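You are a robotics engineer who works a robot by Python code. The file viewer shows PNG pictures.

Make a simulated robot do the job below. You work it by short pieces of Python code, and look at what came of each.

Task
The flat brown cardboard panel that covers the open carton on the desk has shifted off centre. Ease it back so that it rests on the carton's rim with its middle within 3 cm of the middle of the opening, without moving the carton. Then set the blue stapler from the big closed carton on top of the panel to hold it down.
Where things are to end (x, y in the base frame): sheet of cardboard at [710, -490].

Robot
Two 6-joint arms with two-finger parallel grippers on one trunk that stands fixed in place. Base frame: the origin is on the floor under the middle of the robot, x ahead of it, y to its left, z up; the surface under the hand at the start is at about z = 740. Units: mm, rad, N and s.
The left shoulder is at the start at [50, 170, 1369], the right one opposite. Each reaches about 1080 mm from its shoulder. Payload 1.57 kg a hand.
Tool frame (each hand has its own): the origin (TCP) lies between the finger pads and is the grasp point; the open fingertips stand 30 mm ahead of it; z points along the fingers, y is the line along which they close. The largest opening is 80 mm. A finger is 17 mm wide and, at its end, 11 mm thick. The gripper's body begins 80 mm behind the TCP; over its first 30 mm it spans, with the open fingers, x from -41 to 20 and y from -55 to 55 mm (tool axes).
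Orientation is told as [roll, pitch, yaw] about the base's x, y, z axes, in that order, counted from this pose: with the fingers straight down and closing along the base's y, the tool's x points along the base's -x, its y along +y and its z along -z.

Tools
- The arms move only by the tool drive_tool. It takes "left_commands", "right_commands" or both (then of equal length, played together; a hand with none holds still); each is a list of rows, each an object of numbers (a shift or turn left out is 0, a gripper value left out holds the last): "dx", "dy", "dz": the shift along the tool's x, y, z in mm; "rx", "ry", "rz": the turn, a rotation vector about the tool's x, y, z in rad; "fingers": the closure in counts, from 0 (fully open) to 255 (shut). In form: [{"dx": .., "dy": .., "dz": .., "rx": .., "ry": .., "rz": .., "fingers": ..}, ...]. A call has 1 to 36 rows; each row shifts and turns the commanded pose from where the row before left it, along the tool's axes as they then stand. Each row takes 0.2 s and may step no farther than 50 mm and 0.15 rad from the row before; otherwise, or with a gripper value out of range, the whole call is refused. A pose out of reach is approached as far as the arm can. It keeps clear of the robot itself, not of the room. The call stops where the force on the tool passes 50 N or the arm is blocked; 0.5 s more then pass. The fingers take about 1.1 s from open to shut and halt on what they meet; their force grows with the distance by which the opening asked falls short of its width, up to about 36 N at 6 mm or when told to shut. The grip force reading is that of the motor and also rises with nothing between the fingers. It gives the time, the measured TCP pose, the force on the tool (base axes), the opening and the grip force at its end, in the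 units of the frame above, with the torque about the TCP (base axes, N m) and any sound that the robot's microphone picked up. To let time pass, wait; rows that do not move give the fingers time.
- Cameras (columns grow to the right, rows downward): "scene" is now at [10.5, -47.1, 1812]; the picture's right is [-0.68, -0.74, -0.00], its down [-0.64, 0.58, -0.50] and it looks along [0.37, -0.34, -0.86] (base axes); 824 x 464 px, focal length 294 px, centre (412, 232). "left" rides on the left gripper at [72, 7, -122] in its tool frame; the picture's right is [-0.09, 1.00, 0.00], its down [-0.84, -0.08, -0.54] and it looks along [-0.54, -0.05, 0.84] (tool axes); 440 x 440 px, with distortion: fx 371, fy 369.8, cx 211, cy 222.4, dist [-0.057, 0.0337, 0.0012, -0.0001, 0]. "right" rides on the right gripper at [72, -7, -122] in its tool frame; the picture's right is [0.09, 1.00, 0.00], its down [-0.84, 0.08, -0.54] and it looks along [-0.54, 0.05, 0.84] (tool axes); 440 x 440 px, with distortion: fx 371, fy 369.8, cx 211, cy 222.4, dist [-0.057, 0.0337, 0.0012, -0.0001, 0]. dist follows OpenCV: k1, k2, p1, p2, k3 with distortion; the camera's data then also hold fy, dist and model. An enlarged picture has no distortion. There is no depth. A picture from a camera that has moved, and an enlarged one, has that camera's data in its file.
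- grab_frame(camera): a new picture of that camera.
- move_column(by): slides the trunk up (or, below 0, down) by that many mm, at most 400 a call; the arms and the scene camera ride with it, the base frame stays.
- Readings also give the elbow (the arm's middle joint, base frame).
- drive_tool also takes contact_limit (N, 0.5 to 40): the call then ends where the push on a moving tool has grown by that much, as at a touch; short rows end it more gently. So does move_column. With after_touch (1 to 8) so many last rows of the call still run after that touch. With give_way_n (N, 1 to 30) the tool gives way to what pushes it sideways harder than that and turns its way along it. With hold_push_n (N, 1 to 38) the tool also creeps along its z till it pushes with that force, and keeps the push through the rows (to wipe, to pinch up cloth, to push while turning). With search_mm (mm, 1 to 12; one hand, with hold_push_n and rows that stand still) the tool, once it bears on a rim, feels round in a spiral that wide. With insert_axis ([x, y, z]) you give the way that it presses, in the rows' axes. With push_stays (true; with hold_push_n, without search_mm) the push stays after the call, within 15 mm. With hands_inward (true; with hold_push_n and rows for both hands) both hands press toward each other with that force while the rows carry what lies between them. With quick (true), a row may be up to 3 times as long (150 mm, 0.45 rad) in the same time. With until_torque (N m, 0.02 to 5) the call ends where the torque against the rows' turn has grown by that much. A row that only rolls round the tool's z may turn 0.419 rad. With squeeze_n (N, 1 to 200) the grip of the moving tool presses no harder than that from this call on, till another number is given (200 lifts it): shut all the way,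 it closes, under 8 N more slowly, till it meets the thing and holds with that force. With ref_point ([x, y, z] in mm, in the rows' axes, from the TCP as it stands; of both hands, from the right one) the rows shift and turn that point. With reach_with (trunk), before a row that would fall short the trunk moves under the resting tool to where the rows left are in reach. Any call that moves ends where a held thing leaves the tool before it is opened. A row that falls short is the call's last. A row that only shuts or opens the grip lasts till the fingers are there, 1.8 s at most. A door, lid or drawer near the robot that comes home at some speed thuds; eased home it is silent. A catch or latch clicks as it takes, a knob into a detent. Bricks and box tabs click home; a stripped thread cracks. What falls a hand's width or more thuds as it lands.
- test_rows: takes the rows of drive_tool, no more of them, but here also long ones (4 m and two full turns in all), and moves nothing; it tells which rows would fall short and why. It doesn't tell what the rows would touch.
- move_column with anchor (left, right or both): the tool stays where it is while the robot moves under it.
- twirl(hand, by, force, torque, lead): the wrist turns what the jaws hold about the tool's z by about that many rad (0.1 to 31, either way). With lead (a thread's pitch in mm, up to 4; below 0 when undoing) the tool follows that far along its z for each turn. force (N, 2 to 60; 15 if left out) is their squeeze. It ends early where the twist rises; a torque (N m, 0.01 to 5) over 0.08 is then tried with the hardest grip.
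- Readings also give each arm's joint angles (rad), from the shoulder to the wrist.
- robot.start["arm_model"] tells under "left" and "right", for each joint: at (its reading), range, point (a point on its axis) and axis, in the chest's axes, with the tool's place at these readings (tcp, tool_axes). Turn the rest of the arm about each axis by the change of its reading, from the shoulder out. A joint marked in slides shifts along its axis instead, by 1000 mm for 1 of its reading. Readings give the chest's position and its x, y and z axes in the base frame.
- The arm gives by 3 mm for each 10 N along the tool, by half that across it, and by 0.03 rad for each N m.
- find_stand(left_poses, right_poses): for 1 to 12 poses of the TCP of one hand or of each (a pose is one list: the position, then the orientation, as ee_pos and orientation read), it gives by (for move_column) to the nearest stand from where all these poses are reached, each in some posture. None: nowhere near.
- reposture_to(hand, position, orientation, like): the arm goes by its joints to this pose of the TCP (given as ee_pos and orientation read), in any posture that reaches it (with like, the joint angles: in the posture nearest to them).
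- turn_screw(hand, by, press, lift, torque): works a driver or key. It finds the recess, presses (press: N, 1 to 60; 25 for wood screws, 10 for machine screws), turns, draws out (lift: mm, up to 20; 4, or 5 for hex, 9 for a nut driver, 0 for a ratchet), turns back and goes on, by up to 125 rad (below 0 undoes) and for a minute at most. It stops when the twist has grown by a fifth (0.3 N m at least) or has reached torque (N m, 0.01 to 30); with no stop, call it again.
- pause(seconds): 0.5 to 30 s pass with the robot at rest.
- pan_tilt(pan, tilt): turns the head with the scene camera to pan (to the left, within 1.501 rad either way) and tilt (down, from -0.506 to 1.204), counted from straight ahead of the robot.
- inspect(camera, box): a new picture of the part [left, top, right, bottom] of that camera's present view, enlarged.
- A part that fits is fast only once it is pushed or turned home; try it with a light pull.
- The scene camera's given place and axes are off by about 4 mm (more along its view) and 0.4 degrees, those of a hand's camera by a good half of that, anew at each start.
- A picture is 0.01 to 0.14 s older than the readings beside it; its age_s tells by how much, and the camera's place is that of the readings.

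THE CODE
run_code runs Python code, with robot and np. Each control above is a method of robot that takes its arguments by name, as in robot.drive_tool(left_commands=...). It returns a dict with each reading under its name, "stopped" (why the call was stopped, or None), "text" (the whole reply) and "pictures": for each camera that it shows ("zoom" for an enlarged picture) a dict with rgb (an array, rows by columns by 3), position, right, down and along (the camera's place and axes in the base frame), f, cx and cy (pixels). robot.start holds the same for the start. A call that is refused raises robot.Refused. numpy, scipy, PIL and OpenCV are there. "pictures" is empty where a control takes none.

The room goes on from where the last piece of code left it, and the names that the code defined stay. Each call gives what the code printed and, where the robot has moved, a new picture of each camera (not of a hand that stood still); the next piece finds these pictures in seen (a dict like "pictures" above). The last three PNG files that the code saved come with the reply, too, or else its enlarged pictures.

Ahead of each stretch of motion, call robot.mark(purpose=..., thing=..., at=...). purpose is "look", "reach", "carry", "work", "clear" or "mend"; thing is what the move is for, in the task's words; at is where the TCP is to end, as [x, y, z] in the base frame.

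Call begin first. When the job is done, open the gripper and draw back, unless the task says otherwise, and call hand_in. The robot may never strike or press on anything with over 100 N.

Request:
begin()

```text
The code runs in /workdir/runs/start0.
t: 0.0
left_ee_pos: [734.4, -25.2, 1148.4]
left_orientation: [-0.001, 0.0, 0.0]
left_wrist_force: [-0.5, 0.1, 0.7]
left_wrist_torque: [-0.01, -0.04, -0.02]
left_gripper_width: 80.1
left_finger_force: 0.0
left_joint angles: [-0.278, 0.0, 0.138, 0.171, 0.0, -1.571, 0.278]
left_elbow: [636.7, 2.3, 1369.4]
right_ee_pos: [428.9, -540.6, 1147.4]
right_orientation: [0.001, -0.001, 0.001]
right_wrist_force: [0.8, 0.1, 0.1]
right_wrist_torque: [-0.02, 0.02, -0.01]
right_gripper_width: 79.9
right_finger_force: 0.0
right_joint angles: [0.775, 0.0, 0.07, 0.059, 0.0, -1.571, -0.775]
right_elbow: [356.9, -470.8, 1370.5]
trunk travel left (down, up): [-874.0, 96.0]
chest position: [1.1, -1.6, 1367.7]
chest axes: [[1.0, 0.0004, -0.0004], [-0.0004, 1.0, 0.0008], [0.0004, -0.0008, 1.0]]
head pan, tilt: [-0.742, 1.044]
at 0 s; pictures: scene, right, left
```

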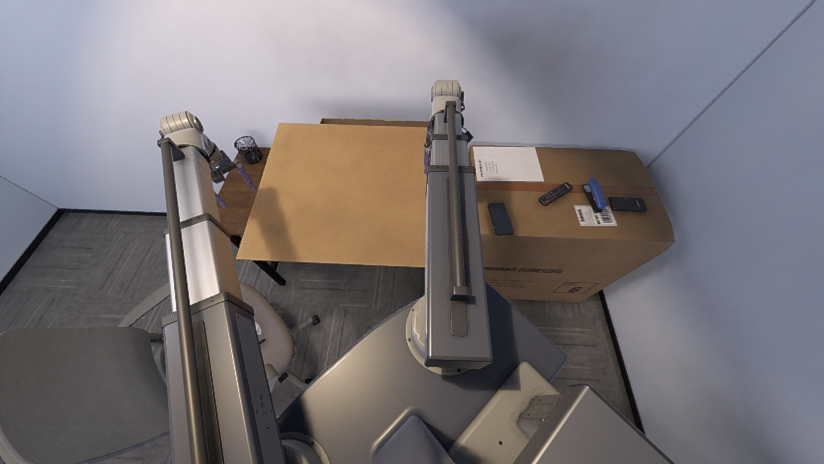

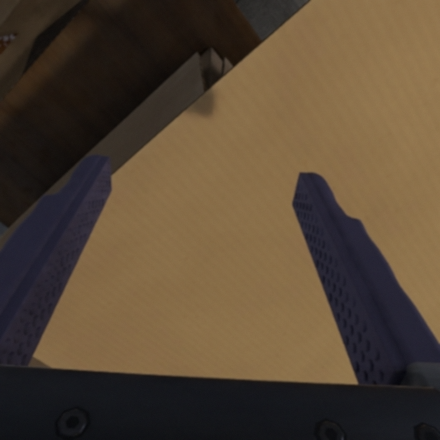

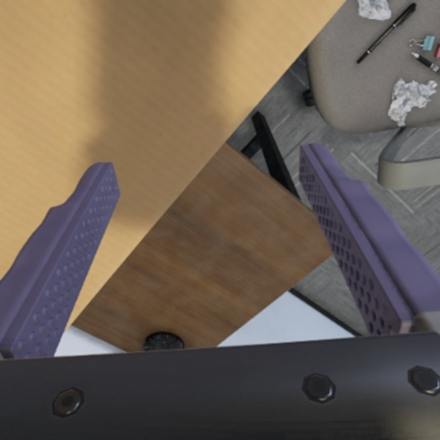

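```python
import numpy as np, cv2
from PIL import Image
print(robot.start.keys())
for k,p in robot.start['pictures'].items():
    print(k,{a:b for a,b in p.items() if a!='rgb'})
print(robot.start['arm_model'])
z1=robot.inspect(camera='scene',box=[200,90,500,290])
z2=robot.inspect(camera='scene',box=[460,120,700,280])
z3=robot.inspect(camera='scene',box=[560,160,660,235])
for z in (z1,z2,z3): print({a:b for a,b in z['pictures']['zoom'].items() if a!='rgb'}, z['pictures']['zoom']['rgb'].shape)
```

```text
dict_keys(['stopped', 'text', 't', 'left_ee_pos', 'left_orientation', 'left_wrist_force', 'left_wrist_torque', 'left_gripper_width', 'left_finger_force', 'left_joint angles', 'left_elbow', 'right_ee_pos', 'right_orientation', 'right_wrist_force', 'right_wrist_torque', 'right_gripper_width', 'right_finger_force', 'right_joint angles', 'right_elbow', 'trunk travel left (down, up)', 'chest position', 'chest axes', 'head pan, tilt', 'pictures', 'arm_model'])
scene {'position': array([  10.5,  -47.1, 1812. ]), 'right': array([-6.759e-01, -7.370e-01, -3.000e-04]), 'down': array([-0.637 ,  0.5844, -0.5027]), 'along': array([ 0.3706, -0.3396, -0.8645]), 'f': 293.7, 'cx': 412.0, 'cy': 232.0, 'age_s': 0.045}
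right {'position': array([ 355.9, -547.8, 1269.3]), 'right': array([-9.220e-02,  9.958e-01,  9.000e-04]), 'down': array([0.8369, 0.0769, 0.542 ]), 'along': array([ 0.5396,  0.0508, -0.8404]), 'f': 371.0, 'cx': 211.0, 'cy': 222.4, 'fy': 369.8, 'dist': array([-0.057 ,  0.0337,  0.0012, -0.0001,  0.    ]), 'model': 'radial', 'age_s': 0.044}
left {'position': array([ 660.4,  -18.7, 1270.5]), 'right': array([9.090e-02, 9.958e-01, 8.000e-04]), 'down': array([ 0.8369, -0.0768,  0.5419]), 'along': array([ 0.5397, -0.0486, -0.8404]), 'f': 371.0, 'cx': 211.0, 'cy': 222.4, 'fy': 369.8, 'dist': array([-0.057 ,  0.0337,  0.0012, -0.0001,  0.    ]), 'model': 'radial', 'age_s': 0.026}
{'left': {'at': [-0.27786, 0.0, 0.13875, 0.17191, 0.0, -1.5708, 0.27821], 'range': [[-1.8675, 1.8675], [0.0, 0.0], [0.0, 0.24435], [0.0, 0.24435], [-2.86234, 2.86234], [-2.00713, 2.00713], [-3.00197, 3.00197]], 'point': [[49.5, 171.0, -109.4], [49.5, 171.1, 0.6], [452.1, 56.2, 0.8], [636.7, 3.6, 0.9], [636.7, 3.6, 0.9], [732.8, -23.8, 1.0], [732.9, -23.9, -64.0]], 'axis': [[-0.0004, 0.0008, 1.0], [0.0, 0.0, 0.0], [0.9617, -0.2742, 0.0006], [0.9617, -0.2742, 0.0006], [-0.9617, 0.2742, -0.0006], [-0.2742, -0.9617, 0.0006], [-0.0004, 0.0007, 1.0]], 'slides': [False, False, True, True, False, False, False], 'tcp': [732.9, -24.0, -219.0], 'tool_axes': [[-1.0, -0.0004, -0.0004], [-0.0004, 1.0, -0.0007], [0.0004, -0.0007, -1.0]]}, 'right': {'at': [0.7744, 0.0, 0.06981, 0.05882, 0.0, -1.5708, -0.77493], 'range': [[-1.8675, 1.8675], [0.0, 0.0], [0.0, 0.24435], [0.0, 0.24435], [-2.86234, 2.86234], [-2.00713, 2.00713], [-3.00197, 3.00197]], 'point': [[49.5, -169.0, -109.2], [49.5, -168.9, 0.8], [299.5, -413.5, 1.1], [355.8, -468.6, 1.2], [355.8, -468.6, 1.2], [427.3, -538.6, 1.3], [427.3, -538.6, -63.7]], 'axis': [[0.0004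, -0.0008, -1.0], [0.0, 0.0, 0.0], [0.7148, -0.6993, 0.0008], [0.7148, -0.6993, 0.0008], [0.7148, -0.6993, 0.0008], [-0.6993, -0.7148, 0.0004], [0.0003, -0.0008, -1.0]], 'slides': [False, False, True, True, False, False, False], 'tcp': [427.4, -538.7, -218.7], 'tool_axes': [[-1.0, -0.0004, -0.0003], [-0.0004, 1.0, -0.0008], [0.0003, -0.0008, -1.0]]}}
{'position': array([  10.5,  -47.1, 1812. ]), 'right': array([-6.759e-01, -7.370e-01, -3.000e-04]), 'down': array([-0.637 ,  0.5844, -0.5027]), 'along': array([ 0.3706, -0.3396, -0.8645]), 'f': 681.4, 'cx': 555.8, 'cy': 329.4, 'age_s': 0.045} (464, 824, 3)
{'position': array([  10.5,  -47.1, 1812. ]), 'right': array([-6.759e-01, -7.370e-01, -3.000e-04]), 'down': array([-0.637 ,  0.5844, -0.5027]), 'along': array([ 0.3706, -0.3396, -0.8645]), 'f': 851.7, 'cx': -75.2, 'cy': 324.8, 'age_s': 0.045} (464, 824, 3)
{'position': array([  10.5,  -47.1, 1812. ]), 'right': array([-6.759e-01, -7.370e-01, -3.000e-04]), 'down': array([-0.637 ,  0.5844, -0.5027]), 'along': array([ 0.3706, -0.3396, -0.8645]), 'f': 1817.0, 'cx': -813.0, 'cy': 445.4, 'age_s': 0.045} (464, 824, 3)
at 0 s; pictures: 002_zoom.png, 003_zoom.png, 004_zoom.png
```

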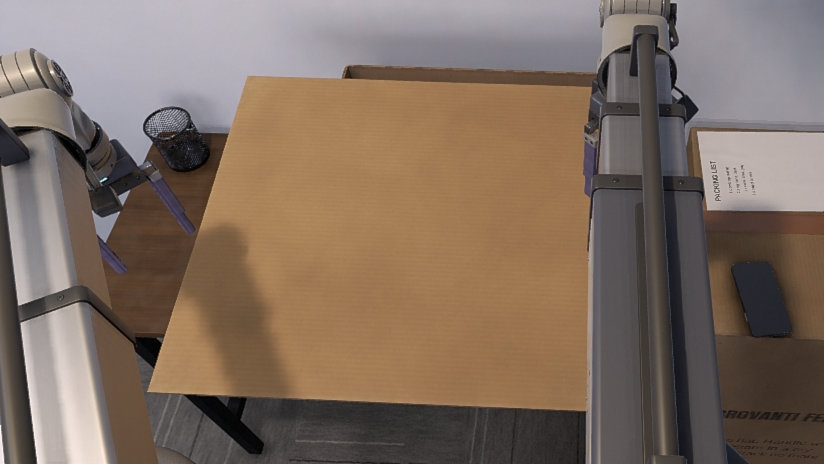

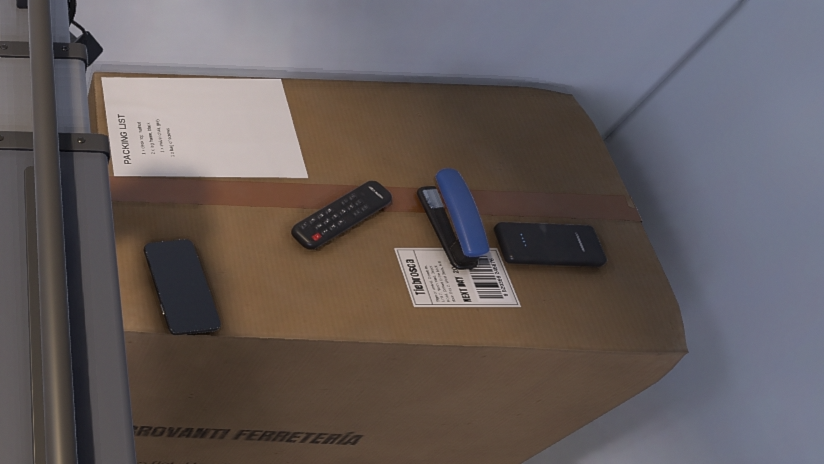

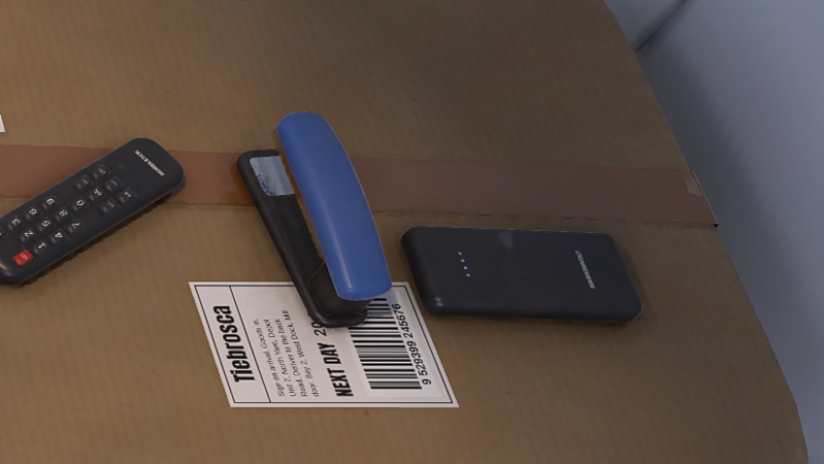

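```python
S0=robot.start['pictures']
zr=robot.inspect(camera='right',box=[0,0,440,440])['pictures']['zoom']
zl=robot.inspect(camera='left',box=[0,0,440,440])['pictures']['zoom']
zr2=robot.inspect(camera='right',box=[130,0,330,150])['pictures']['zoom']
for z in (zr,zl,zr2): print({a:b for a,b in z.items() if a!='rgb'}, z['rgb'].shape)
def up(im,name,s=2,g=1.0):
    a=(255*(im/255.)**g).astype(np.uint8)
    Image.fromarray(cv2.resize(a,None,fx=s,fy=s,interpolation=cv2.INTER_CUBIC)).save(name)
up(zr['rgb'],'a.png',2,0.6);up(zl['rgb'],'b.png',2,0.8);up(zr2['rgb'],'c.png',2,0.6)
print(robot.test_rows(right_commands=[{'dz':50}])['text'])
print(robot.test_rows(right_commands=[{'dz':200}])['text'])
```

```text
{'position': array([ 355.9, -547.8, 1269.3]), 'right': array([-9.220e-02,  9.958e-01,  9.000e-04]), 'down': array([0.8369, 0.0769, 0.542 ]), 'along': array([ 0.5396,  0.0508, -0.8404]), 'f': 360.9, 'cx': 210.8, 'cy': 223.0, 'age_s': 0.044} (440, 440, 3)
{'position': array([ 660.4,  -18.7, 1270.5]), 'right': array([9.090e-02, 9.958e-01, 8.000e-04]), 'down': array([ 0.8369, -0.0768,  0.5419]), 'along': array([ 0.5397, -0.0486, -0.8404]), 'f': 360.9, 'cx': 210.8, 'cy': 223.0, 'age_s': 0.026} (440, 440, 3)
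{'position': array([ 355.9, -547.8, 1269.3]), 'right': array([-9.220e-02,  9.958e-01,  9.000e-04]), 'down': array([0.8369, 0.0769, 0.542 ]), 'along': array([ 0.5396,  0.0508, -0.8404]), 'f': 799.3, 'cx': 177.9, 'cy': 508.8, 'age_s': 0.044} (440, 440, 3)
right hand would fall short: row 1 (row 1: the arm can't take that pose from this posture; short by 49.0 mm and 0.0 rad; the last pose is in reach with the trunk moved by -50.0 mm; with reach_with the robot looks for a place from which the rows are in reach)
right hand would fall short: row 1 (row 1: the arm can't take that pose from this posture; short by 199.0 mm and 0.0 rad; the last pose is in reach with the trunk moved by -200.0 mm; with reach_with the robot looks for a place from which the rows are in reach)
at 0 s; pictures: scene, a.png, b.png, c.png
```

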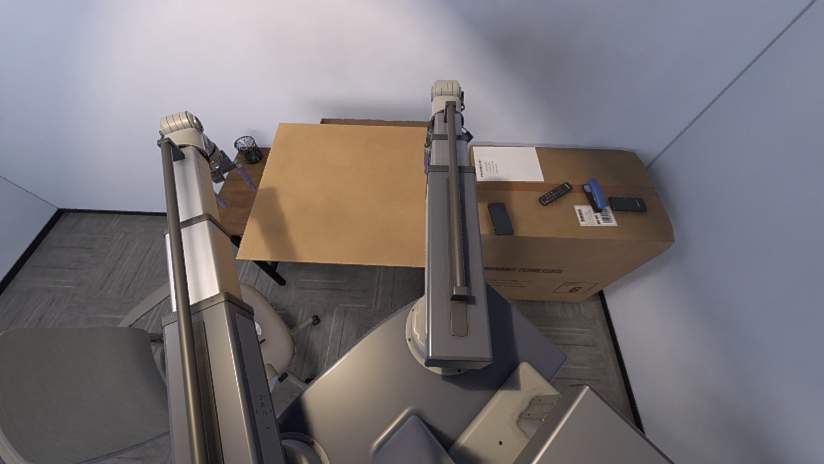

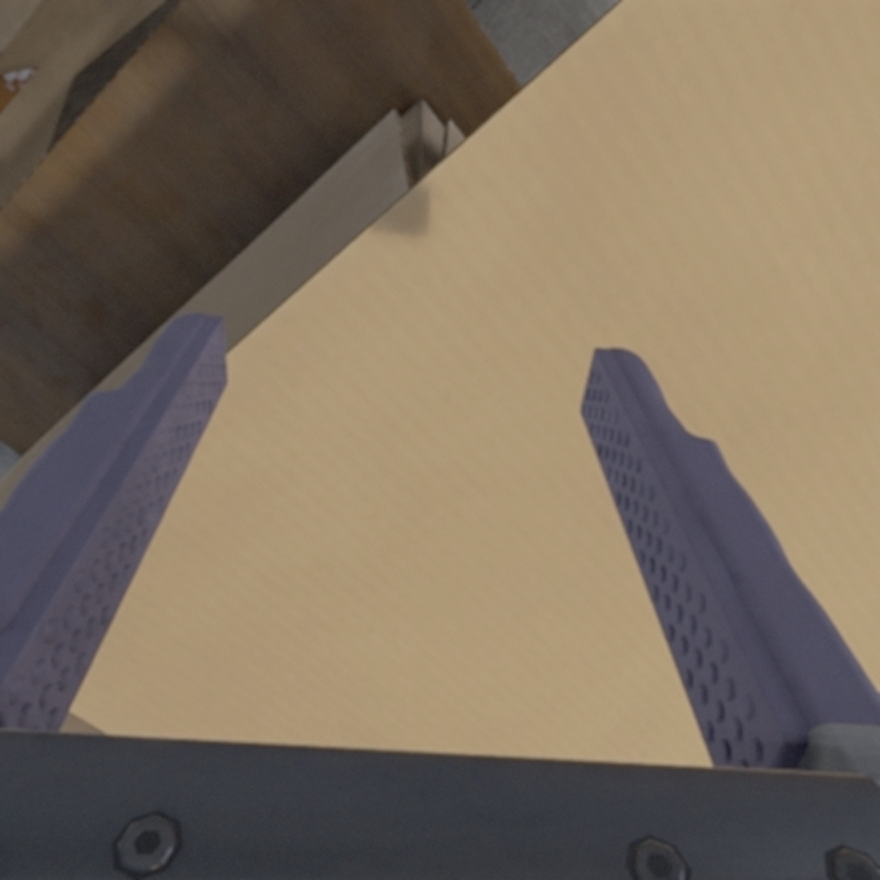

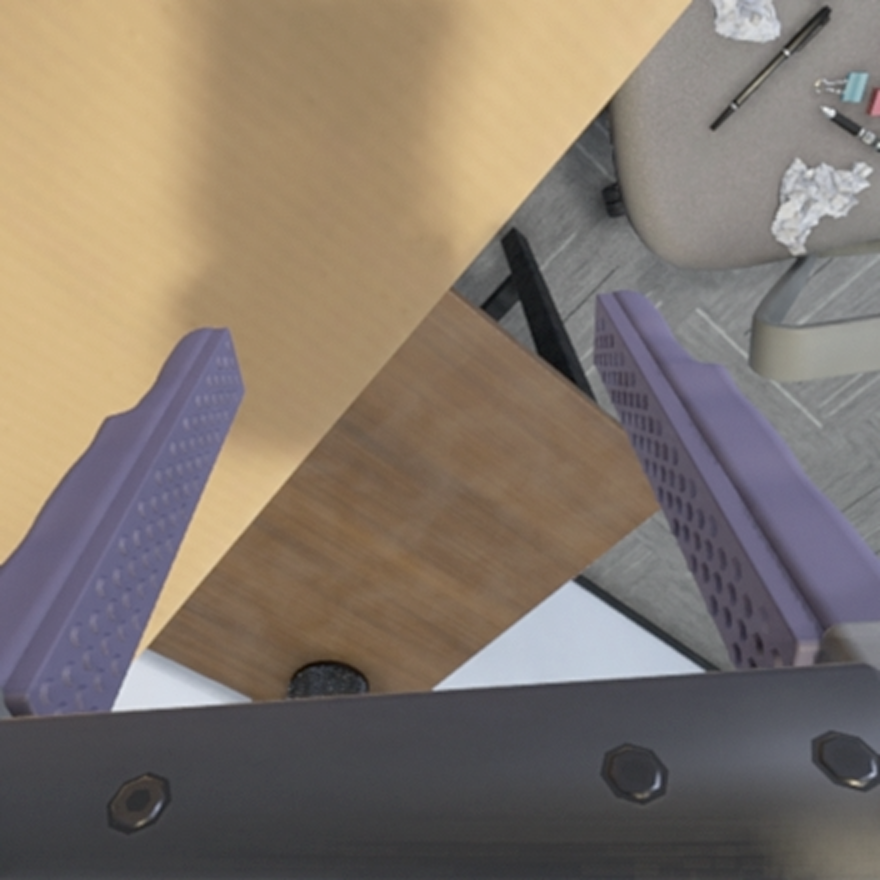

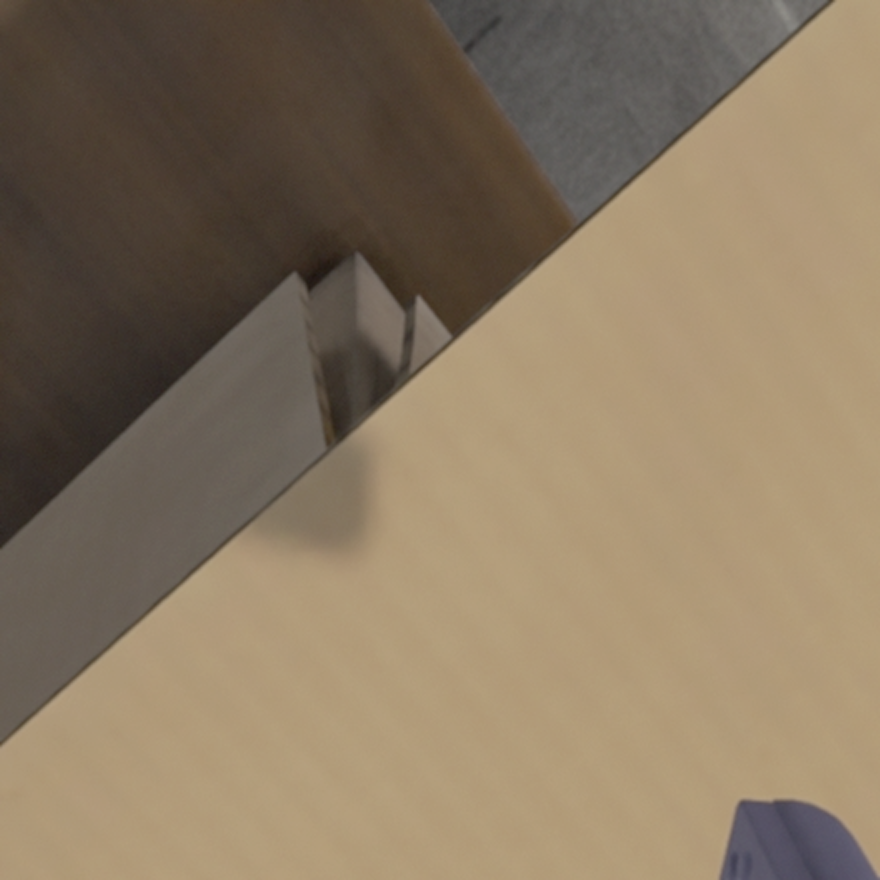

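```python
def ray(p,u,v):
    if 'dist' in p and p.get('dist') is not None:
        K=np.array([[p['f'],0,p['cx']],[0,p['fy'],p['cy']],[0,0,1]])
        x,y=cv2.undistortPoints(np.array([[[u,v]]],float),K,np.array(p['dist']))[0,0]
    else:
        x,y=(u-p['cx'])/p['f'],(v-p['cy'])/p['f']
    d=np.array(p['along'])+x*np.array(p['right'])+y*np.array(p['down'])
    return d/np.linalg.norm(d)
def onz(p,u,v,z):
    d=ray(p,u,v);o=np.array(p['position']);return o+d*(z-o[2])/d[2]
def proj(p,P):
    d=np.array(P,float)-p['position'];x=d@p['right']/(d@p['along']);y=d@p['down']/(d@p['along'])
    if 'dist' in p:
        k1,k2,p1,p2,k3=p['dist'];r2=x*x+y*y;s=1+k1*r2+k2*r2*r2
        x,y=x*s+2*p1*x*y+p2*(r2+2*x*x),y*s+p1*(r2+2*y*y)+2*p2*x*y
        return np.array([p['cx']+p['f']*x,p['cy']+p['fy']*y])
    return np.array([p['cx']+p['f']*x,p['cy']+p['f']*y])
def tri(obs):
    A=np.zeros((3,3));b=np.zeros(3)
    for p,u,v in obs:
        d=ray(p,u,v);M=np.eye(3)-np.outer(d,d);A+=M;b+=M@p['position']
    X=np.linalg.solve(A,b)
    return X,[np.round(proj(p,X)-[u,v],1) for p,u,v in obs]
np.set_printoptions(precision=1,suppress=True)
Z1=z1['pictures']['zoom'];Z2=z2['pictures']['zoom'];Z3=z3['pictures']['zoom']
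for z in (950,975,1000,1025,1050):
    print(z,'scene FL',onz(Z1,247.5,76,z),'NL',onz(Z1,148,391.5,z),' left cam',onz(zl,345,0,z),onz(zl,73,326,z))
    print('    scene far',onz(Z1,590,86,z),'near',onz(Z1,586,410,z),' right cam',onz(zr,311,0,z),onz(zr,114,176,z))
    print('    carton FL',onz(Z1,347,66,z),onz(Z1,597,72,z), 'right cam far edge',onz(zr,36,356,z),onz(zr,53,367,z))
print('desk', onz(Z1,200,133,740),onz(Z1,135,335,740),onz(zl,225,144,740),onz(zl,330,254,740),onz(zr,234,0,740),onz(zr,261,43,740))
print('carton bottom corner',onz(zr,211,51,740))
za=robot.inspect(camera='scene',box=[300,105,400,145])
zb=robot.inspect(camera='scene',box=[390,105,490,175])
zc=robot.inspect(camera='scene',box=[400,220,520,300])
```

```text
950 scene FL [1172.7 -331.5  950. ] NL [689.6  99.5 950. ]  left cam [675.8  82.  950. ] [1007.9 -229.3  950. ]
    scene far [ 720.6 -783.7  950. ] near [ 258.  -329.9  950. ]  right cam [ 355.1 -471.8  950. ] [ 515.5 -627.1  950. ]
    carton FL [1070.4 -484.   950. ] [ 739.3 -820.   950. ] right cam far edge [ 800.5 -748.6  950. ] [ 823.1 -728.7  950. ]
975 scene FL [1138.9 -323.2  975. ] NL [669.9  95.2 975. ]  left cam [674.6  74.1 975. ] [ 980.8 -212.8  975. ]
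    scene far [ 700.  -762.4  975. ] near [ 250.8 -321.7  975. ]  right cam [ 355.1 -477.7  975. ] [ 503.  -620.9  975. ]
    carton FL [1039.7 -471.4  975. ] [ 718.1 -797.6  975. ] right cam far edge [ 765.7 -732.9  975. ] [ 786.5 -714.6  975. ]
1000 scene FL [1105.2 -315.  1000. ] NL [ 650.2   91.  1000. ]  left cam [ 673.4   66.3 1000. ] [ 953.7 -196.4 1000. ]
    scene far [ 679.4 -741.  1000. ] near [ 243.6 -313.5 1000. ]  right cam [ 355.2 -483.7 1000. ] [ 490.5 -614.7 1000. ]
    carton FL [1009.  -458.7 1000. ] [ 697.  -775.2 1000. ] right cam far edge [ 730.9 -717.2 1000. ] [ 749.9 -700.4 1000. ]
1025 scene FL [1071.5 -306.7 1025. ] NL [ 630.5   86.7 1025. ]  left cam [ 672.2   58.4 1025. ] [ 926.6 -180.  1025. ]
    scene far [ 658.8 -719.7 1025. ] near [ 236.5 -305.3 1025. ]  right cam [ 355.3 -489.6 1025. ] [ 478.  -608.5 1025. ]
    carton FL [ 978.2 -446.  1025. ] [ 675.9 -752.8 1025. ] right cam far edge [ 696.1 -701.4 1025. ] [ 713.4 -686.2 1025. ]
1050 scene FL [1037.8 -298.5 1050. ] NL [ 610.8   82.5 1050. ]  left cam [ 671.    50.6 1050. ] [ 899.5 -163.6 1050. ]
    scene far [ 638.2 -698.3 1050. ] near [ 229.3 -297.1 1050. ]  right cam [ 355.3 -495.6 1050. ] [ 465.5 -602.3 1050. ]
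    carton FL [ 947.5 -433.4 1050. ] [ 654.7 -730.4 1050. ] right cam far edge [ 661.3 -685.7 1050. ] [ 676.8 -672.1 1050. ]
desk [1362.1 -230.7  740. ] [976.7 101.4 740. ] [859.6 -14.6 740. ] [1089.3  164.3  740. ] [ 363.4 -517.5  740. ] [ 408.  -475.9  740. ]
carton bottom corner [ 423.7 -540.7  740. ]
at 0 s; pictures: 011_zoom.png, 012_zoom.png, 013_zoom.png
```

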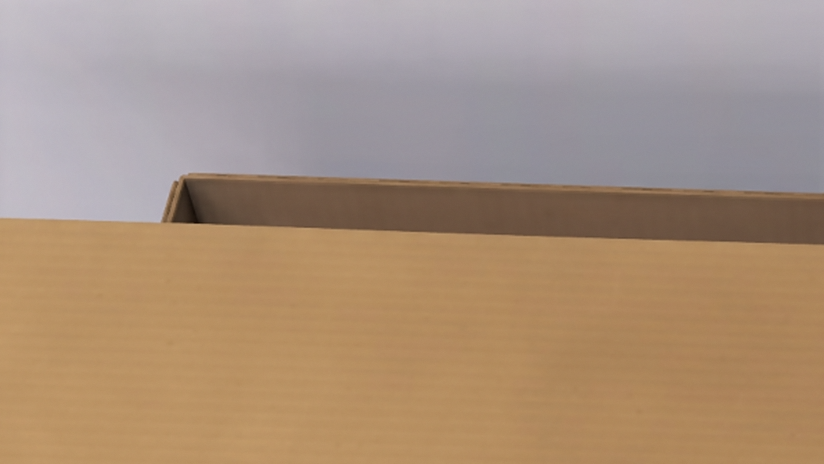

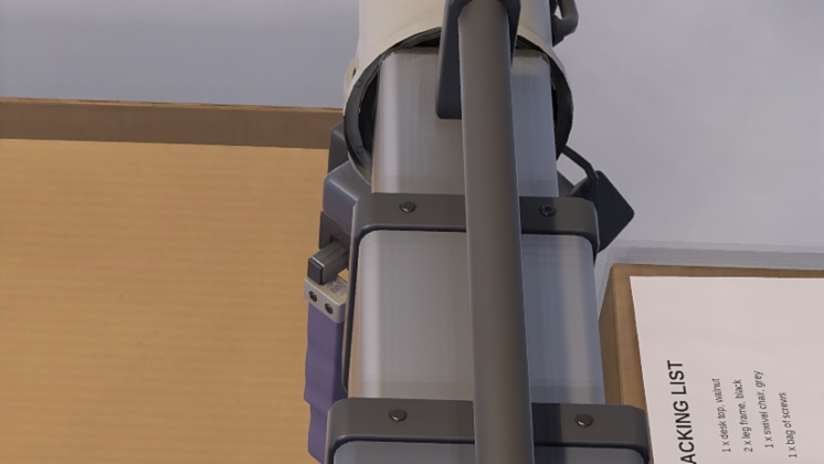

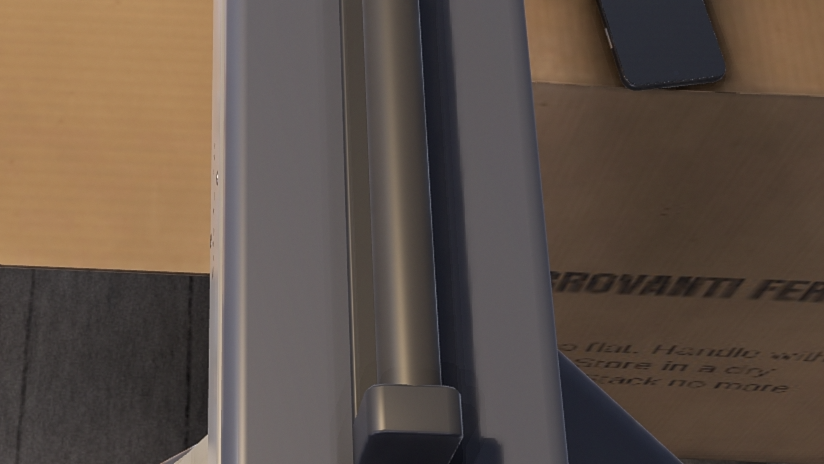

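```python
def Z(cam,box): return robot.inspect(camera=cam,box=box)['pictures']['zoom']
def uv(P):
    P=np.array(P);return np.array([(P[0]-P[1])/2**.5,(P[0]+P[1])/2**.5,P[2]])
def xy(u,v,z): return np.array([(u+v)/2**.5,(v-u)/2**.5,z])
zA=Z('scene',[225,110,325,185]); zB=Z('scene',[205,200,325,275]); zC=Z('scene',[190,150,280,220])
for P in ([734.4,-25.2+45,1118.4],[734.4,-25.2-45,1118.4]): print(proj(zC,P))
```

```text
[345.2 374.5]
[536.  263.5]
at 0 s; pictures: 014_zoom.png, 015_zoom.png, 016_zoom.png
```

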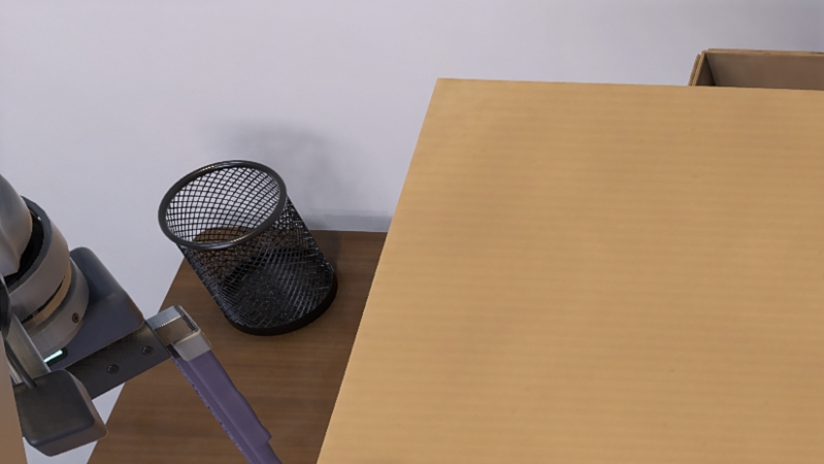

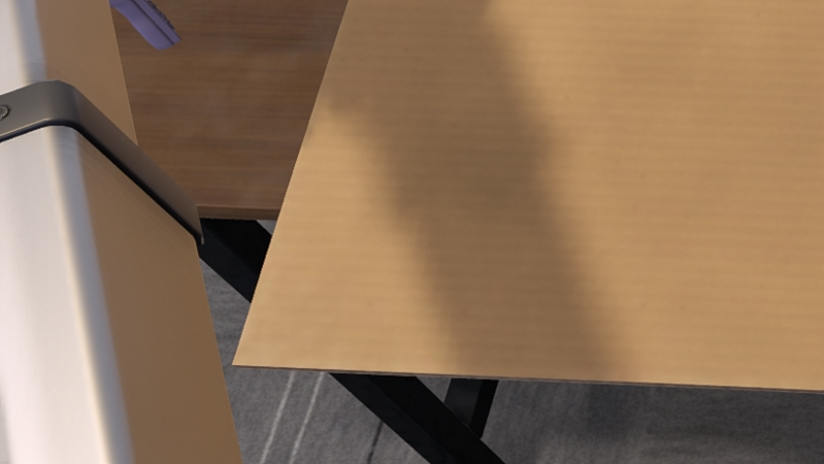

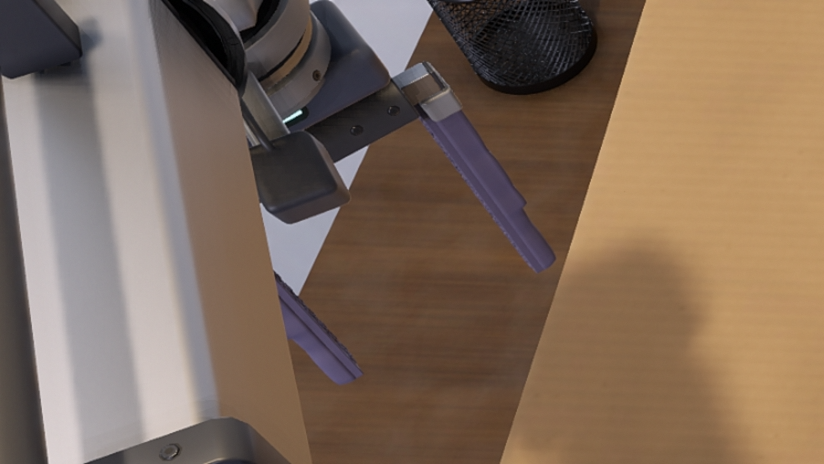

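```python
def edge(p,a,b,w=6,n=40,ch=None):
    im=cv2.GaussianBlur(p['rgb'].astype(np.float32),(0,0),0.8)
    g=im[...,0]-im[...,2] if ch is None else ch(im)
    a=np.array(a,float);b=np.array(b,float);t=(b-a)/np.linalg.norm(b-a);nn=np.array([-t[1],t[0]])
    out=[]
    from scipy.ndimage import map_coordinates
    s=np.arange(-w,w+.01,.1)
    for k in np.linspace(0,1,n):
        c=a+(b-a)*k
        pr=sum(map_coordinates(g,[c[1]+j*t[1]+s*nn[1],c[0]+j*t[0]+s*nn[0]],order=3,mode='nearest') for j in(-1,0,1))
        d=np.abs(np.gradient(pr));out.append(c+s[np.argmax(d)]*nn)
    return np.array(out)
def plane(p,pts):
    R=np.array([ray(p,*q) for q in pts]);m=np.ones(len(R),bool)
    for _ in range(3):
        n=np.linalg.svd(R[m])[2][-1];r=R@n;m=np.abs(r)<2.5*np.std(r[m])+1e-6
    return n,np.round(r*p['f'],1)
eL=edge(Z1,(246,80),(150,386));eF=edge(Z1,(252,76),(585,86));eN=edge(Z1,(155,392),(580,409),w=4)
eLl=edge(zl,(340,5),(80,319));eR=edge(zr,(305,5),(120,171))
nL,r=plane(Z1,eL);print(r);nF,r=plane(Z1,eF);print(r);nN,r=plane(Z1,eN);print(r);nLl,r=plane(zl,eLl);print(r);nR,r=plane(zr,eR);print(r)
def un(a):return a/np.linalg.norm(a)
np.set_printoptions(precision=3)
dv=un(np.cross(nF,nN));print('dir near/far',uv(dv))
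du=un(np.cross(nL,dv));print('dir left (rect)',uv(du))
print('dir left (scene x leftcam)',uv(un(np.cross(nL,nLl))),' scene x right',uv(un(np.cross(nL,nR))),'left x right',uv(un(np.cross(nLl,nR))))
np.set_printoptions(precision=1)
for n2,name in((nF,'FL'),(nN,'NL')):
    A=np.array([nL,n2,nLl]);b=np.array([nL@Z1['position'],n2@Z1['position'],nLl@zl['position']]);print(name,uv(np.linalg.solve(A,b)))
```

```text
[ 0.  -0.  -0.   0.  -0.  -0.  -0.1 -0.4 -0.3 -0.4 -0.2 -0.  -0.1  0.1
  0.2  0.1  0.2  0.2  0.4 -3.   0.3  0.4  0.3  0.2  0.2  0.1  0.1  0.1
  0.1 -0.1 -0.  -0.  -0.1 -0.  -0.4 -0.4 -0.3 -0.1  0.  -0. ]
[ 0.1 -0.1 -0.   0.1  0.   0.  -0.   0.1 -0.  -0.1  0.  -0.3 -0.4 -0.5
 -0.  -0.1 -0.3 -0.1  0.1 -0.2  0.1  0.1  0.  -0.   0.1  0.  -0.1  0.1
  0.1 -0.  -0.1  0.   0.  -0.1 -0.3 -0.   0.1 -0.1  0.1  0.1]
[ 0.  -0.  -0.   0.2  0.1  0.1 -0.1  0.1  0.  -0.  -0.1 -0.1 -0.  -0.1
 -0.2 -0.1 -0.1 -0.1  0.1  0.   0.1 -0.   0.1 -0.   0.1  0.   0.1  0.
  0.2  0.1  0.2 -0.1  0.1  0.  -0.2 -0.1 -0.2  0.1 -0.1  0. ]
[-0.2 -0.2 -0.1 -0.1 -0.   0.1  0.3  0.3  0.2  0.2  0.   0.2  0.1  0.2
  0.   0.   0.   0.1 -0.7  0.1 -0.1 -0.3 -0.3 -0.3 -0.2 -0.1 -0.2 -0.1
 -0.2 -0.1 -0.1 -0.2 -0.  -0.1  0.1  0.1  0.1  0.2  0.3  0.3]
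[-0.2 -0.1 -0.1 -0.2 -0.2 -0.1 -0.1 -0.2 -0.1 -0.1  0.1  0.1  0.1  0.2
  0.2  0.2  0.3  0.  -0.  -0.   0.1  0.3  0.5  0.1  0.2  0.3  0.  -0.1
 -0.  -0.   0.  -0.2 -0.2  0.  -0.1 -0.  -0.  -0.2  0.  -0.2]
dir near/far [0.004 1.    0.   ]
dir left (rect) [ 0.996 -0.004  0.09 ]
dir left (scene x leftcam) [0.997 0.004 0.079]  scene x right [0.997 0.002 0.081] left x right [-0.996 -0.001 -0.089]
FL [ 944.1  522.4 1052. ]
NL [ 391.2  520.4 1008.3]
at 0 s; pictures: none, as the robot has not moved
```

```python
sc=S0['scene']
zD=Z('scene',[520,220,700,320]); zE=Z('scene',[20,170,200,270]); zF=Z('scene',[575,170,625,220])
for q in [(60,209),(150,211)]: print('wall/floor',uv(onz(sc,*q,0)))
print('desk far',uv(onz(zA,385,232,740)),uv(onz(zA,310,229,740)))
```

```text
wall/floor [1178.8 2659.3    0. ]
wall/floor [1190.1 1977.6    0. ]
desk far [1127.9  739.   740. ] [1128.6  801.5  740. ]
at 0 s; pictures: 017_zoom.png, 018_zoom.png, 019_zoom.png
```

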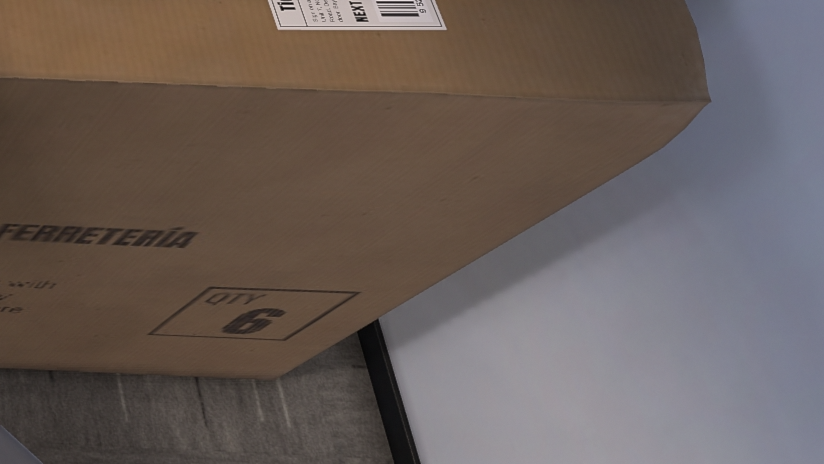

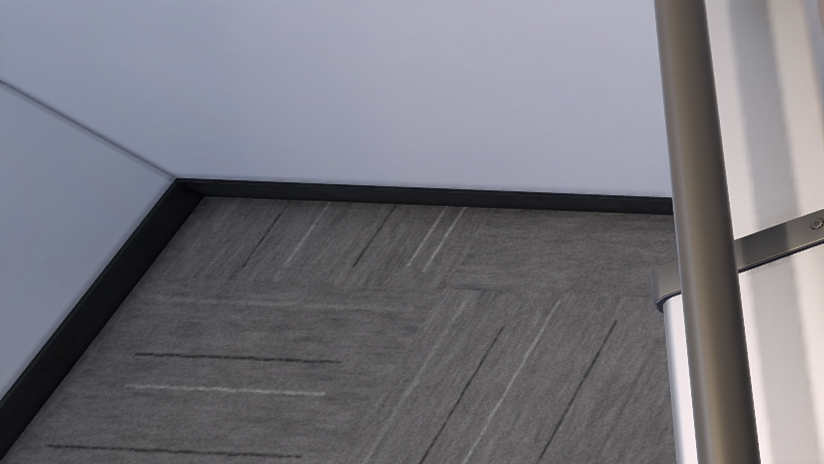

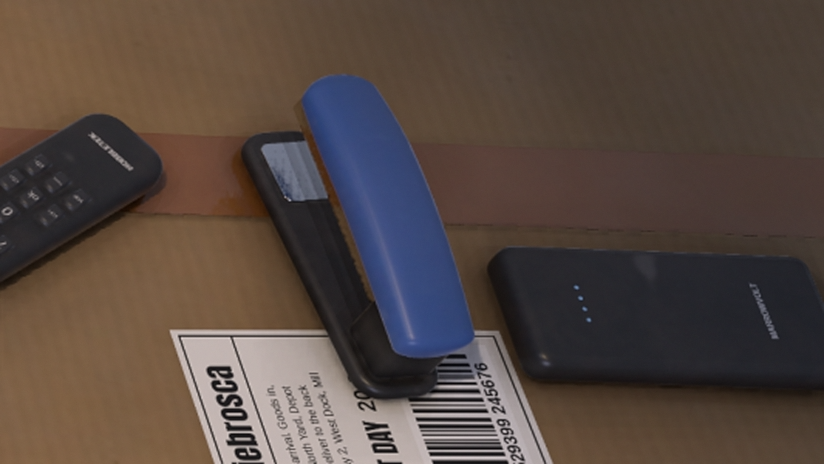

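```python
print('wall foot',uv(onz(zE,203,197,0)),uv(onz(zE,670,214,0)))
print('right wall foot',uv(onz(zD,358,332,0)),uv(onz(zD,393,463,0)))
print('big bottom',uv(onz(zD,277,378,0)),uv(onz(zD,2,369,0)))
for z in (750,800,850,900):
    print(z,'top corner',uv(onz(zD,710,101,z)),'edge',uv(onz(zD,2,78,z)),uv(onz(zD,400,93,z)),'far',uv(onz(Z2,95,72,z)),uv(onz(Z2,570,93,z)))
    print('   label',[uv(onz(Z3,*q,z))[:2] for q in [(189,282),(409,282),(459,407),(231,407)]])
    print('   A4',[uv(onz(Z2,*q,z))[:2] for q in [(101,77),(282,80),(308,178),(113,176)]])
    print('   stapler base',[uv(onz(zF,*q,z+5))[:2] for q in [(243,140),(352,388),(436,385)]],'top',[uv(onz(zF,*q,z+55))[:2] for q in [(302,97),(370,82),(395,353),(473,340)]])
    print('   bank',[uv(onz(zF,*q,z+8))[:2] for q in [(487,255),(527,380)]], 'phone',[uv(onz(Z2,*q,z+8))[:2] for q in [(142,241),(190,238),(221,331),(168,335)]])
```

```text
wall foot [1150.8 2607.7    0. ] [1151.1 1835.1    0. ]
right wall foot [  703.1 -1185.8     0. ] [  523.1 -1182.7     0. ]
big bottom [  632.4 -1057.1     0. ] [ 628.8 -682.7    0. ]
750 top corner [  659.6 -1080.    750. ] edge [ 656.1 -449.1  750. ] [ 655.9 -804.7  750. ] far [1179.7 -273.3  750. ] [ 1164.1 -1083.3   750. ]
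   label [array([ 823.1, -707.2]), array([ 829.8, -863.9]), array([ 725.5, -867.3]), array([ 718.8, -711.5])]
   A4 [array([1167.9, -283.1]), array([1174.1, -595.7]), array([ 956. , -600.8]), array([ 946.7, -288.9])]
   stapler base [array([ 937.1, -766.7]), array([ 789.8, -781. ]), array([ 793.2, -820.7])] top [array([ 922.3, -766.1]), array([ 933. , -800.9]), array([ 774.3, -769.6]), array([ 783. , -806.6])]
   bank [array([ 868.3, -864.2]), array([ 795.7, -861.7])] phone [array([ 814.2, -322.3]), array([ 823. , -395.7]), array([ 661. , -421.4]), array([ 651.1, -345.3])]
800 top corner [  630.4 -1030.4   800. ] edge [ 627.1 -429.2  800. ] [ 626.9 -768.   800. ] far [1126.  -261.7  800. ] [ 1111.2 -1033.5   800. ]
   label [array([ 786.3, -675.1]), array([ 792.7, -824.4]), array([ 693.2, -827.7]), array([ 686.8, -679.2])]
   A4 [array([1114.9, -270.9]), array([1120.8, -568.9]), array([ 912.9, -573.7]), array([ 904. , -276.5])]
   stapler base [array([ 894.7, -731.6]), array([ 754.4, -745.3]), array([ 757.6, -783.1])] top [array([ 878.5, -729.4]), array([ 888.7, -762.5]), array([ 737.9, -732.7]), array([ 746.2, -767.9])]
   bank [array([ 829.1, -824.4]), array([ 759.9, -822. ])] phone [array([ 777.5, -308.2]), array([ 785.9, -378.1]), array([ 631.5, -402.6]), array([ 622.2, -330.1])]
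850 top corner [ 601.3 -980.7  850. ] edge [ 598.1 -409.2  850. ] [ 598.  -731.3  850. ] far [1072.4 -250.   850. ] [1058.3 -983.8  850. ]
   label [array([ 749.4, -643. ]), array([ 755.5, -785. ]), array([ 661. , -788.1]), array([ 654.9, -646.9])]
   A4 [array([1061.8, -258.8]), array([1067.4, -542.1]), array([ 869.8, -546.7]), array([ 861.4, -264.1])]
   stapler base [array([ 852.3, -696.6]), array([ 718.9, -709.6]), array([ 722. , -745.5])] top [array([ 834.7, -692.6]), array([ 844.4, -724. ]), array([ 701.5, -695.8]), array([ 709.3, -729.1])]
   bank [array([ 789.8, -784.6]), array([ 724.1, -782.4])] phone [array([ 740.8, -294.1]), array([ 748.8, -360.6]), array([ 602.1, -383.9]), array([ 593.2, -315. ])]
900 top corner [ 572.2 -931.1  900. ] edge [ 569.1 -389.3  900. ] [ 569.  -694.7  900. ] far [1018.8 -238.4  900. ] [1005.4 -934.   900. ]
   label [array([ 712.6, -610.9]), array([ 718.4, -745.5]), array([ 628.8, -748.5]), array([ 623. , -614.6])]
   A4 [array([1008.7, -246.7]), array([1014. , -515.2]), array([ 826.7, -519.6]), array([ 818.7, -251.7])]
   stapler base [array([ 809.9, -661.5]), array([ 683.5, -673.9]), array([ 686.4, -707.9])] top [array([ 791. , -655.9]), array([ 800.1, -685.5]), array([ 665.1, -658.8]), array([ 672.5, -690.3])]
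   bank [array([ 750.6, -744.9]), array([ 688.3, -742.7])] phone [array([ 704.1, -280.1]), array([ 711.7, -343.1]), array([ 572.7, -365.1]), array([ 564.2, -299.8])]
at 0 s; pictures: none, as the robot has not moved
```

```python
from scipy.spatial.transform import Rotation as Rot, Slerp
R0=np.diag([-1.,1,-1])
def Rm(o): return Rot.from_euler('xyz',o).as_matrix()@R0
last=dict(robot.start)
def keep(r):
    for k,v in r.items():
        if k!='pictures': last[k]=v
    return r
def pose(h): return np.array(last[h+'_ee_pos'],float),Rm(last[h+'_orientation'])
def ori(yaw,lean): return Rm([0,-np.radians(lean),np.radians(yaw)])
def ease(n):
    t=np.arange(1,n+1)/n; return 0.5*(1-np.cos(np.pi*t))*0.7+0.3*t
def to_rows(P,R,poses,fing=None):
    rows=[]
    for i,(P2,R2) in enumerate(poses):
        d=R.T@(P2-P);w=Rot.from_matrix(R.T@R2).as_rotvec()
        row=dict(zip(['dx','dy','dz','rx','ry','rz'],[float(a) for a in (*d,*w)]))
        if fing is not None: row['fingers']=fing
        rows.append(row);P,R=P2,R2
    return rows
def path(h,u,v,R2,n,fing=None,prof=ease):
    # the wrist keeps its height; the TCP ends over (u,v)
    P,R=pose(h)
    if R2 is None: R2=R
    W=P-220*R[:,2];W2=xy(u,v,0)-220*R2[:,2];W2[2]=W[2]
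    sl=Slerp([0,1],Rot.from_matrix([R,R2]));ps=[]
    for s in prof(n):
        Rs=sl(min(s,1)).as_matrix();ps.append((W+(W2-W)*s+220*Rs[:,2],Rs))
    return to_rows(P,R,ps,fing),ps[-1][0]
def show(r):
    keep(r);print('t',r['t'],'stopped',r['stopped'])
    for h in('left','right'):
        if h+'_ee_pos' in r: print(h,'uvz',uv(r[h+'_ee_pos']),'ori',r[h+'_orientation'],'F',r[h+'_wrist_force'],'T',r[h+'_wrist_torque'],'w',r[h+'_gripper_width'],r[h+'_finger_force'])
rl,PL=path('left',355,298,ori(-45,12),11);rr,PR=path('right',630,-400,ori(0,28),11)
print(PL,PR)
print(robot.test_rows(left_commands=rl,right_commands=rr)['text'])
print(max(np.linalg.norm([r['dx'],r['dy'],r['dz']]) for r in rl+rr),max(np.linalg.norm([r['rx'],r['ry'],r['rz']]) for r in rl+rr))
print(robot.find_stand(right_poses=[[*xy(815,-757,830),0,-np.radians(28),np.radians(-40)]])['text'])
print(robot.find_stand(right_poses=[[*xy(815,-757,830),0,-np.radians(24),np.radians(-40)]])['text'])
```

```text
[ 461.7  -40.3 1153.2] [ 162.6 -728.3 1173.2]
every row is in reach
41.36701014753086 0.10295338762460521
by: None
by: None
at 0 s; pictures: scene
```

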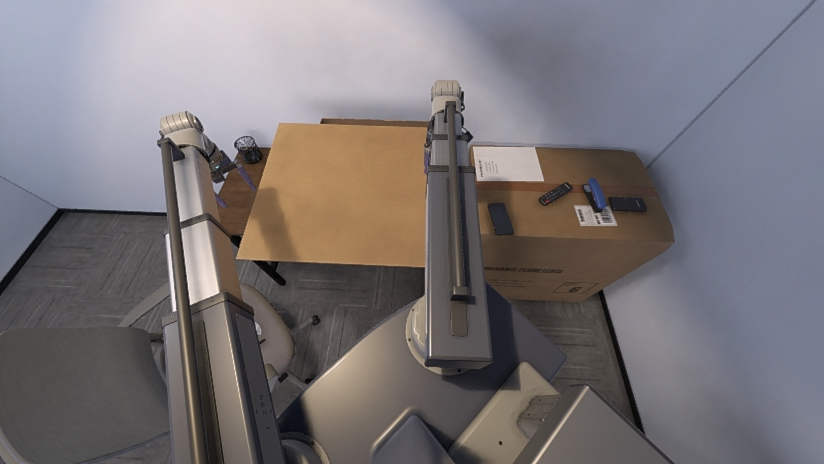

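```python
for lean in (15,20,24,28,32):
    rr2,P2=path('right',815,-757,ori(-40,lean),20)
    print(lean,robot.test_rows(right_commands=rr2)['text'][:300])
for z in (823,826,830,873):
    print(z,robot.find_stand(right_poses=[[*xy(815,-757,z),0,-np.radians(28),np.radians(-40)]])['text'])
```

```text
15 right hand would fall short: row 14, 19, 20 (row 14: the arm can't take that pose from this posture; short by 11.0 mm and 0.017 rad; no clear posture reaches the last pose from here; with reach_with the robot looks for a place from which the rows are in reach)
20 right hand would fall short: row 16, 20 (row 16: the arm can't take that pose from this posture; short by 23.0 mm and 0.017 rad; no clear posture reaches the last pose from here; with reach_with the robot looks for a place from which the rows are in reach)
24 right hand would fall short: row 16 (row 16: the arm can't take that pose from this posture; short by 24.0 mm and 0.035 rad; no clear posture reaches the last pose from here; with reach_with the robot looks for a place from which the rows are in reach)
28 right hand would fall short: row 16 (row 16: the arm can't take that pose from this posture; short by 24.0 mm and 0.035 rad; no clear posture reaches the last pose from here; with reach_with the robot looks for a place from which the rows are in reach)
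32 right hand would fall short: row 16 (row 16: the arm can't take that pose from this posture; short by 24.0 mm and 0.035 rad; no clear posture reaches the last pose from here; with reach_with the robot looks for a place from which the rows are in reach)
823 by: None
826 by: None
830 by: None
873 by: None
at 0 s; pictures: scene
```

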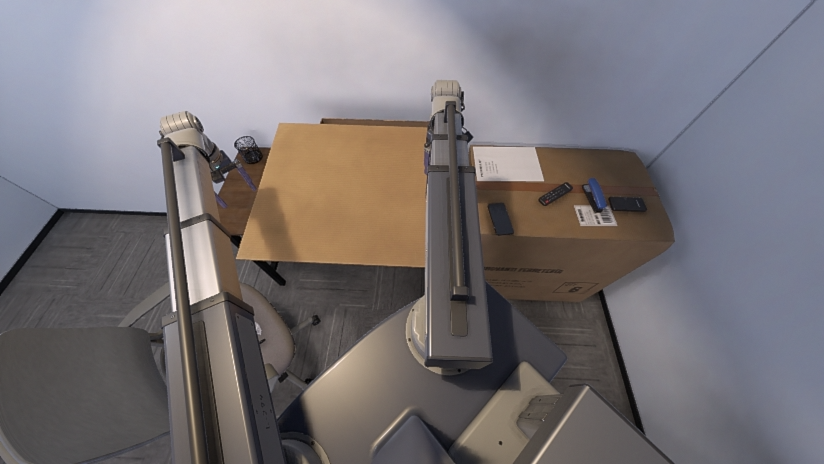

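```python
SH=np.array([50.6,-170.6])
def test_wrist(head,dist,R2,n=1):
    P,R=pose('right');W=P-220*R[:,2]
    W2=np.array([SH[0]+dist*np.cos(np.radians(head)),SH[1]+dist*np.sin(np.radians(head)),W[2]])
    rows=to_rows(P,R,[(W2+220*R2[:,2],R2)])
    return robot.test_rows(right_commands=rows)['text']
for head in(-60,-80,-90,-95,-100):
    for dist in(700,800,850,880):
        print(head,dist,test_wrist(head,dist,ori(-40,0))[:170])
```

```text
-60 700 every row is in reach
-60 800 every row is in reach
-60 850 every row is in reach
-60 880 right hand would fall short: row 1 (row 1: joint 2, 3 at its end (1 is at the shoulder); short by 8.0 mm and 0.017 rad; no clear posture reaches the last pose from here; 
-80 700 every row is in reach
-80 800 every row is in reach
-80 850 every row is in reach
-80 880 right hand would fall short: row 1 (row 1: joint 2, 3 at its end (1 is at the shoulder); short by 7.0 mm and 0.0 rad; no clear posture reaches the last pose from here; wi
-90 700 every row is in reach
-90 800 every row is in reach
-90 850 every row is in reach
-90 880 right hand would fall short: row 1 (row 1: joint 2, 3 at its end (1 is at the shoulder); short by 12.0 mm and 0.017 rad; no clear posture reaches the last pose from here;
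-95 700 every row is in reach
-95 800 every row is in reach
-95 850 right hand would fall short: row 1 (row 1: the arm is stretched; short by 24.0 mm and 0.017 rad; another posture of the arm reaches the last pose; with reach_with the rob
-95 880 right hand would fall short: row 1 (row 1: joint 2 at its end (1 is at the shoulder); short by 25.0 mm and 0.017 rad; no clear posture reaches the last pose from here; wi
-100 700 every row is in reach
-100 800 right hand would fall short: row 1 (row 1: the arm can't take that pose from this posture; short by 24.0 mm and 0.017 rad; another posture of the arm reaches the last pos
-100 850 right hand would fall short: row 1 (row 1: the arm can't take that pose from this posture; short by 71.0 mm and 0.07 rad; another posture of the arm reaches the last pose
-100 880 right hand would fall short: row 1 (row 1: the arm is stretched; short by 73.0 mm and 0.07 rad; no clear posture reaches the last pose from here; with reach_with the robo
at 0 s; pictures: scene
```

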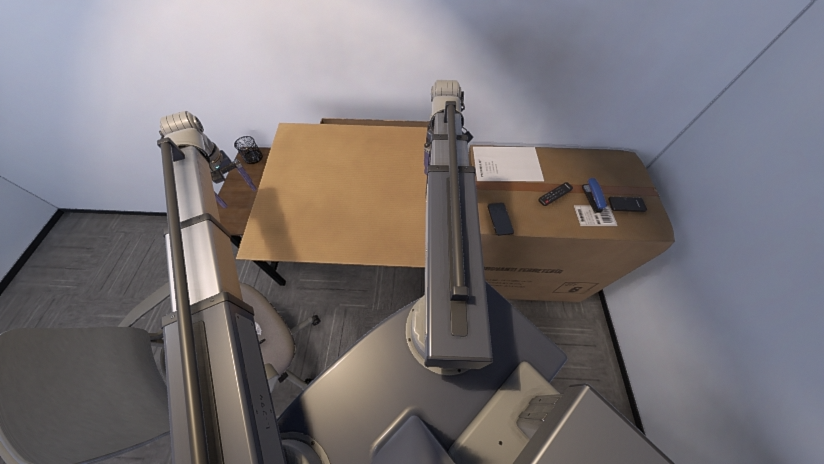

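```python
def test_multi(pts):
    P,R=pose('right');W=P-220*R[:,2];ps=[]
    for head,dist,R2 in pts:
        W2=np.array([SH[0]+dist*np.cos(np.radians(head)),SH[1]+dist*np.sin(np.radians(head)),W[2]])
        ps.append((W2+220*R2[:,2],R2))
    return robot.test_rows(right_commands=to_rows(P,R,ps))['text']
O=ori(-40,0)
print(test_multi([(-90,550,O),(-95,700,O),(-95,750,O),(-95,800,O),(-95,820,O),(-95,840,O),(-95,850,O),(-95,860,O),(-95,870,O)]))
print(test_multi([(-90,550,O),(-100,700,O),(-100,750,O),(-100,780,O),(-100,800,O),(-100,820,O),(-100,850,O)]))
print(test_multi([(-90,850,O),(-91,850,O),(-92,850,O),(-93,850,O),(-94,850,O),(-95,850,O),(-96,850,O),(-97,850,O)]))
O=ori(-40,28)
print(test_multi([(-90,850,O),(-91,850,O),(-92,850,O),(-93,850,O),(-94,850,O),(-95,850,O),(-96,850,O),(-97,850,O)]))
for lean in (28,32,36,40):
    R2=ori(-40,lean);W=xy(815,-757,0)-220*R2[:,2];d=W[:2]-SH;print(lean,np.degrees(np.arctan2(d[1],d[0])),np.linalg.norm(d))
```

```text
right hand would fall short: row 3, 4, 5, 6, 7 (row 3: the arm can't take that pose from this posture; short by 11.0 mm and 0.0 rad; no clear posture reaches the last pose from here; with reach_with the robot looks for a place from which the rows are in reach)
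right hand would fall short: row 3, 4, 5, 6, 7 (row 3: the arm can't take that pose from this posture; short by 26.0 mm and 0.0 rad; another posture of the arm reaches the last pose; with reach_with the robot looks for a place from which the rows are in reach)
every row is in reach
right hand would fall short: row 1 (row 1: the arm can't take that pose from this posture; short by 576.0 mm and 0.785 rad; another posture of the arm reaches the last pose; with reach_with the robot looks for a place from which the rows are in reach)
28 -95.79162923017542 879.0695931142571
32 -96.51455375075295 871.6625067005377
36 -97.2180985289423 864.7039484585495
40 -97.89730600368843 858.2125116845585
at 0 s; pictures: scene
```

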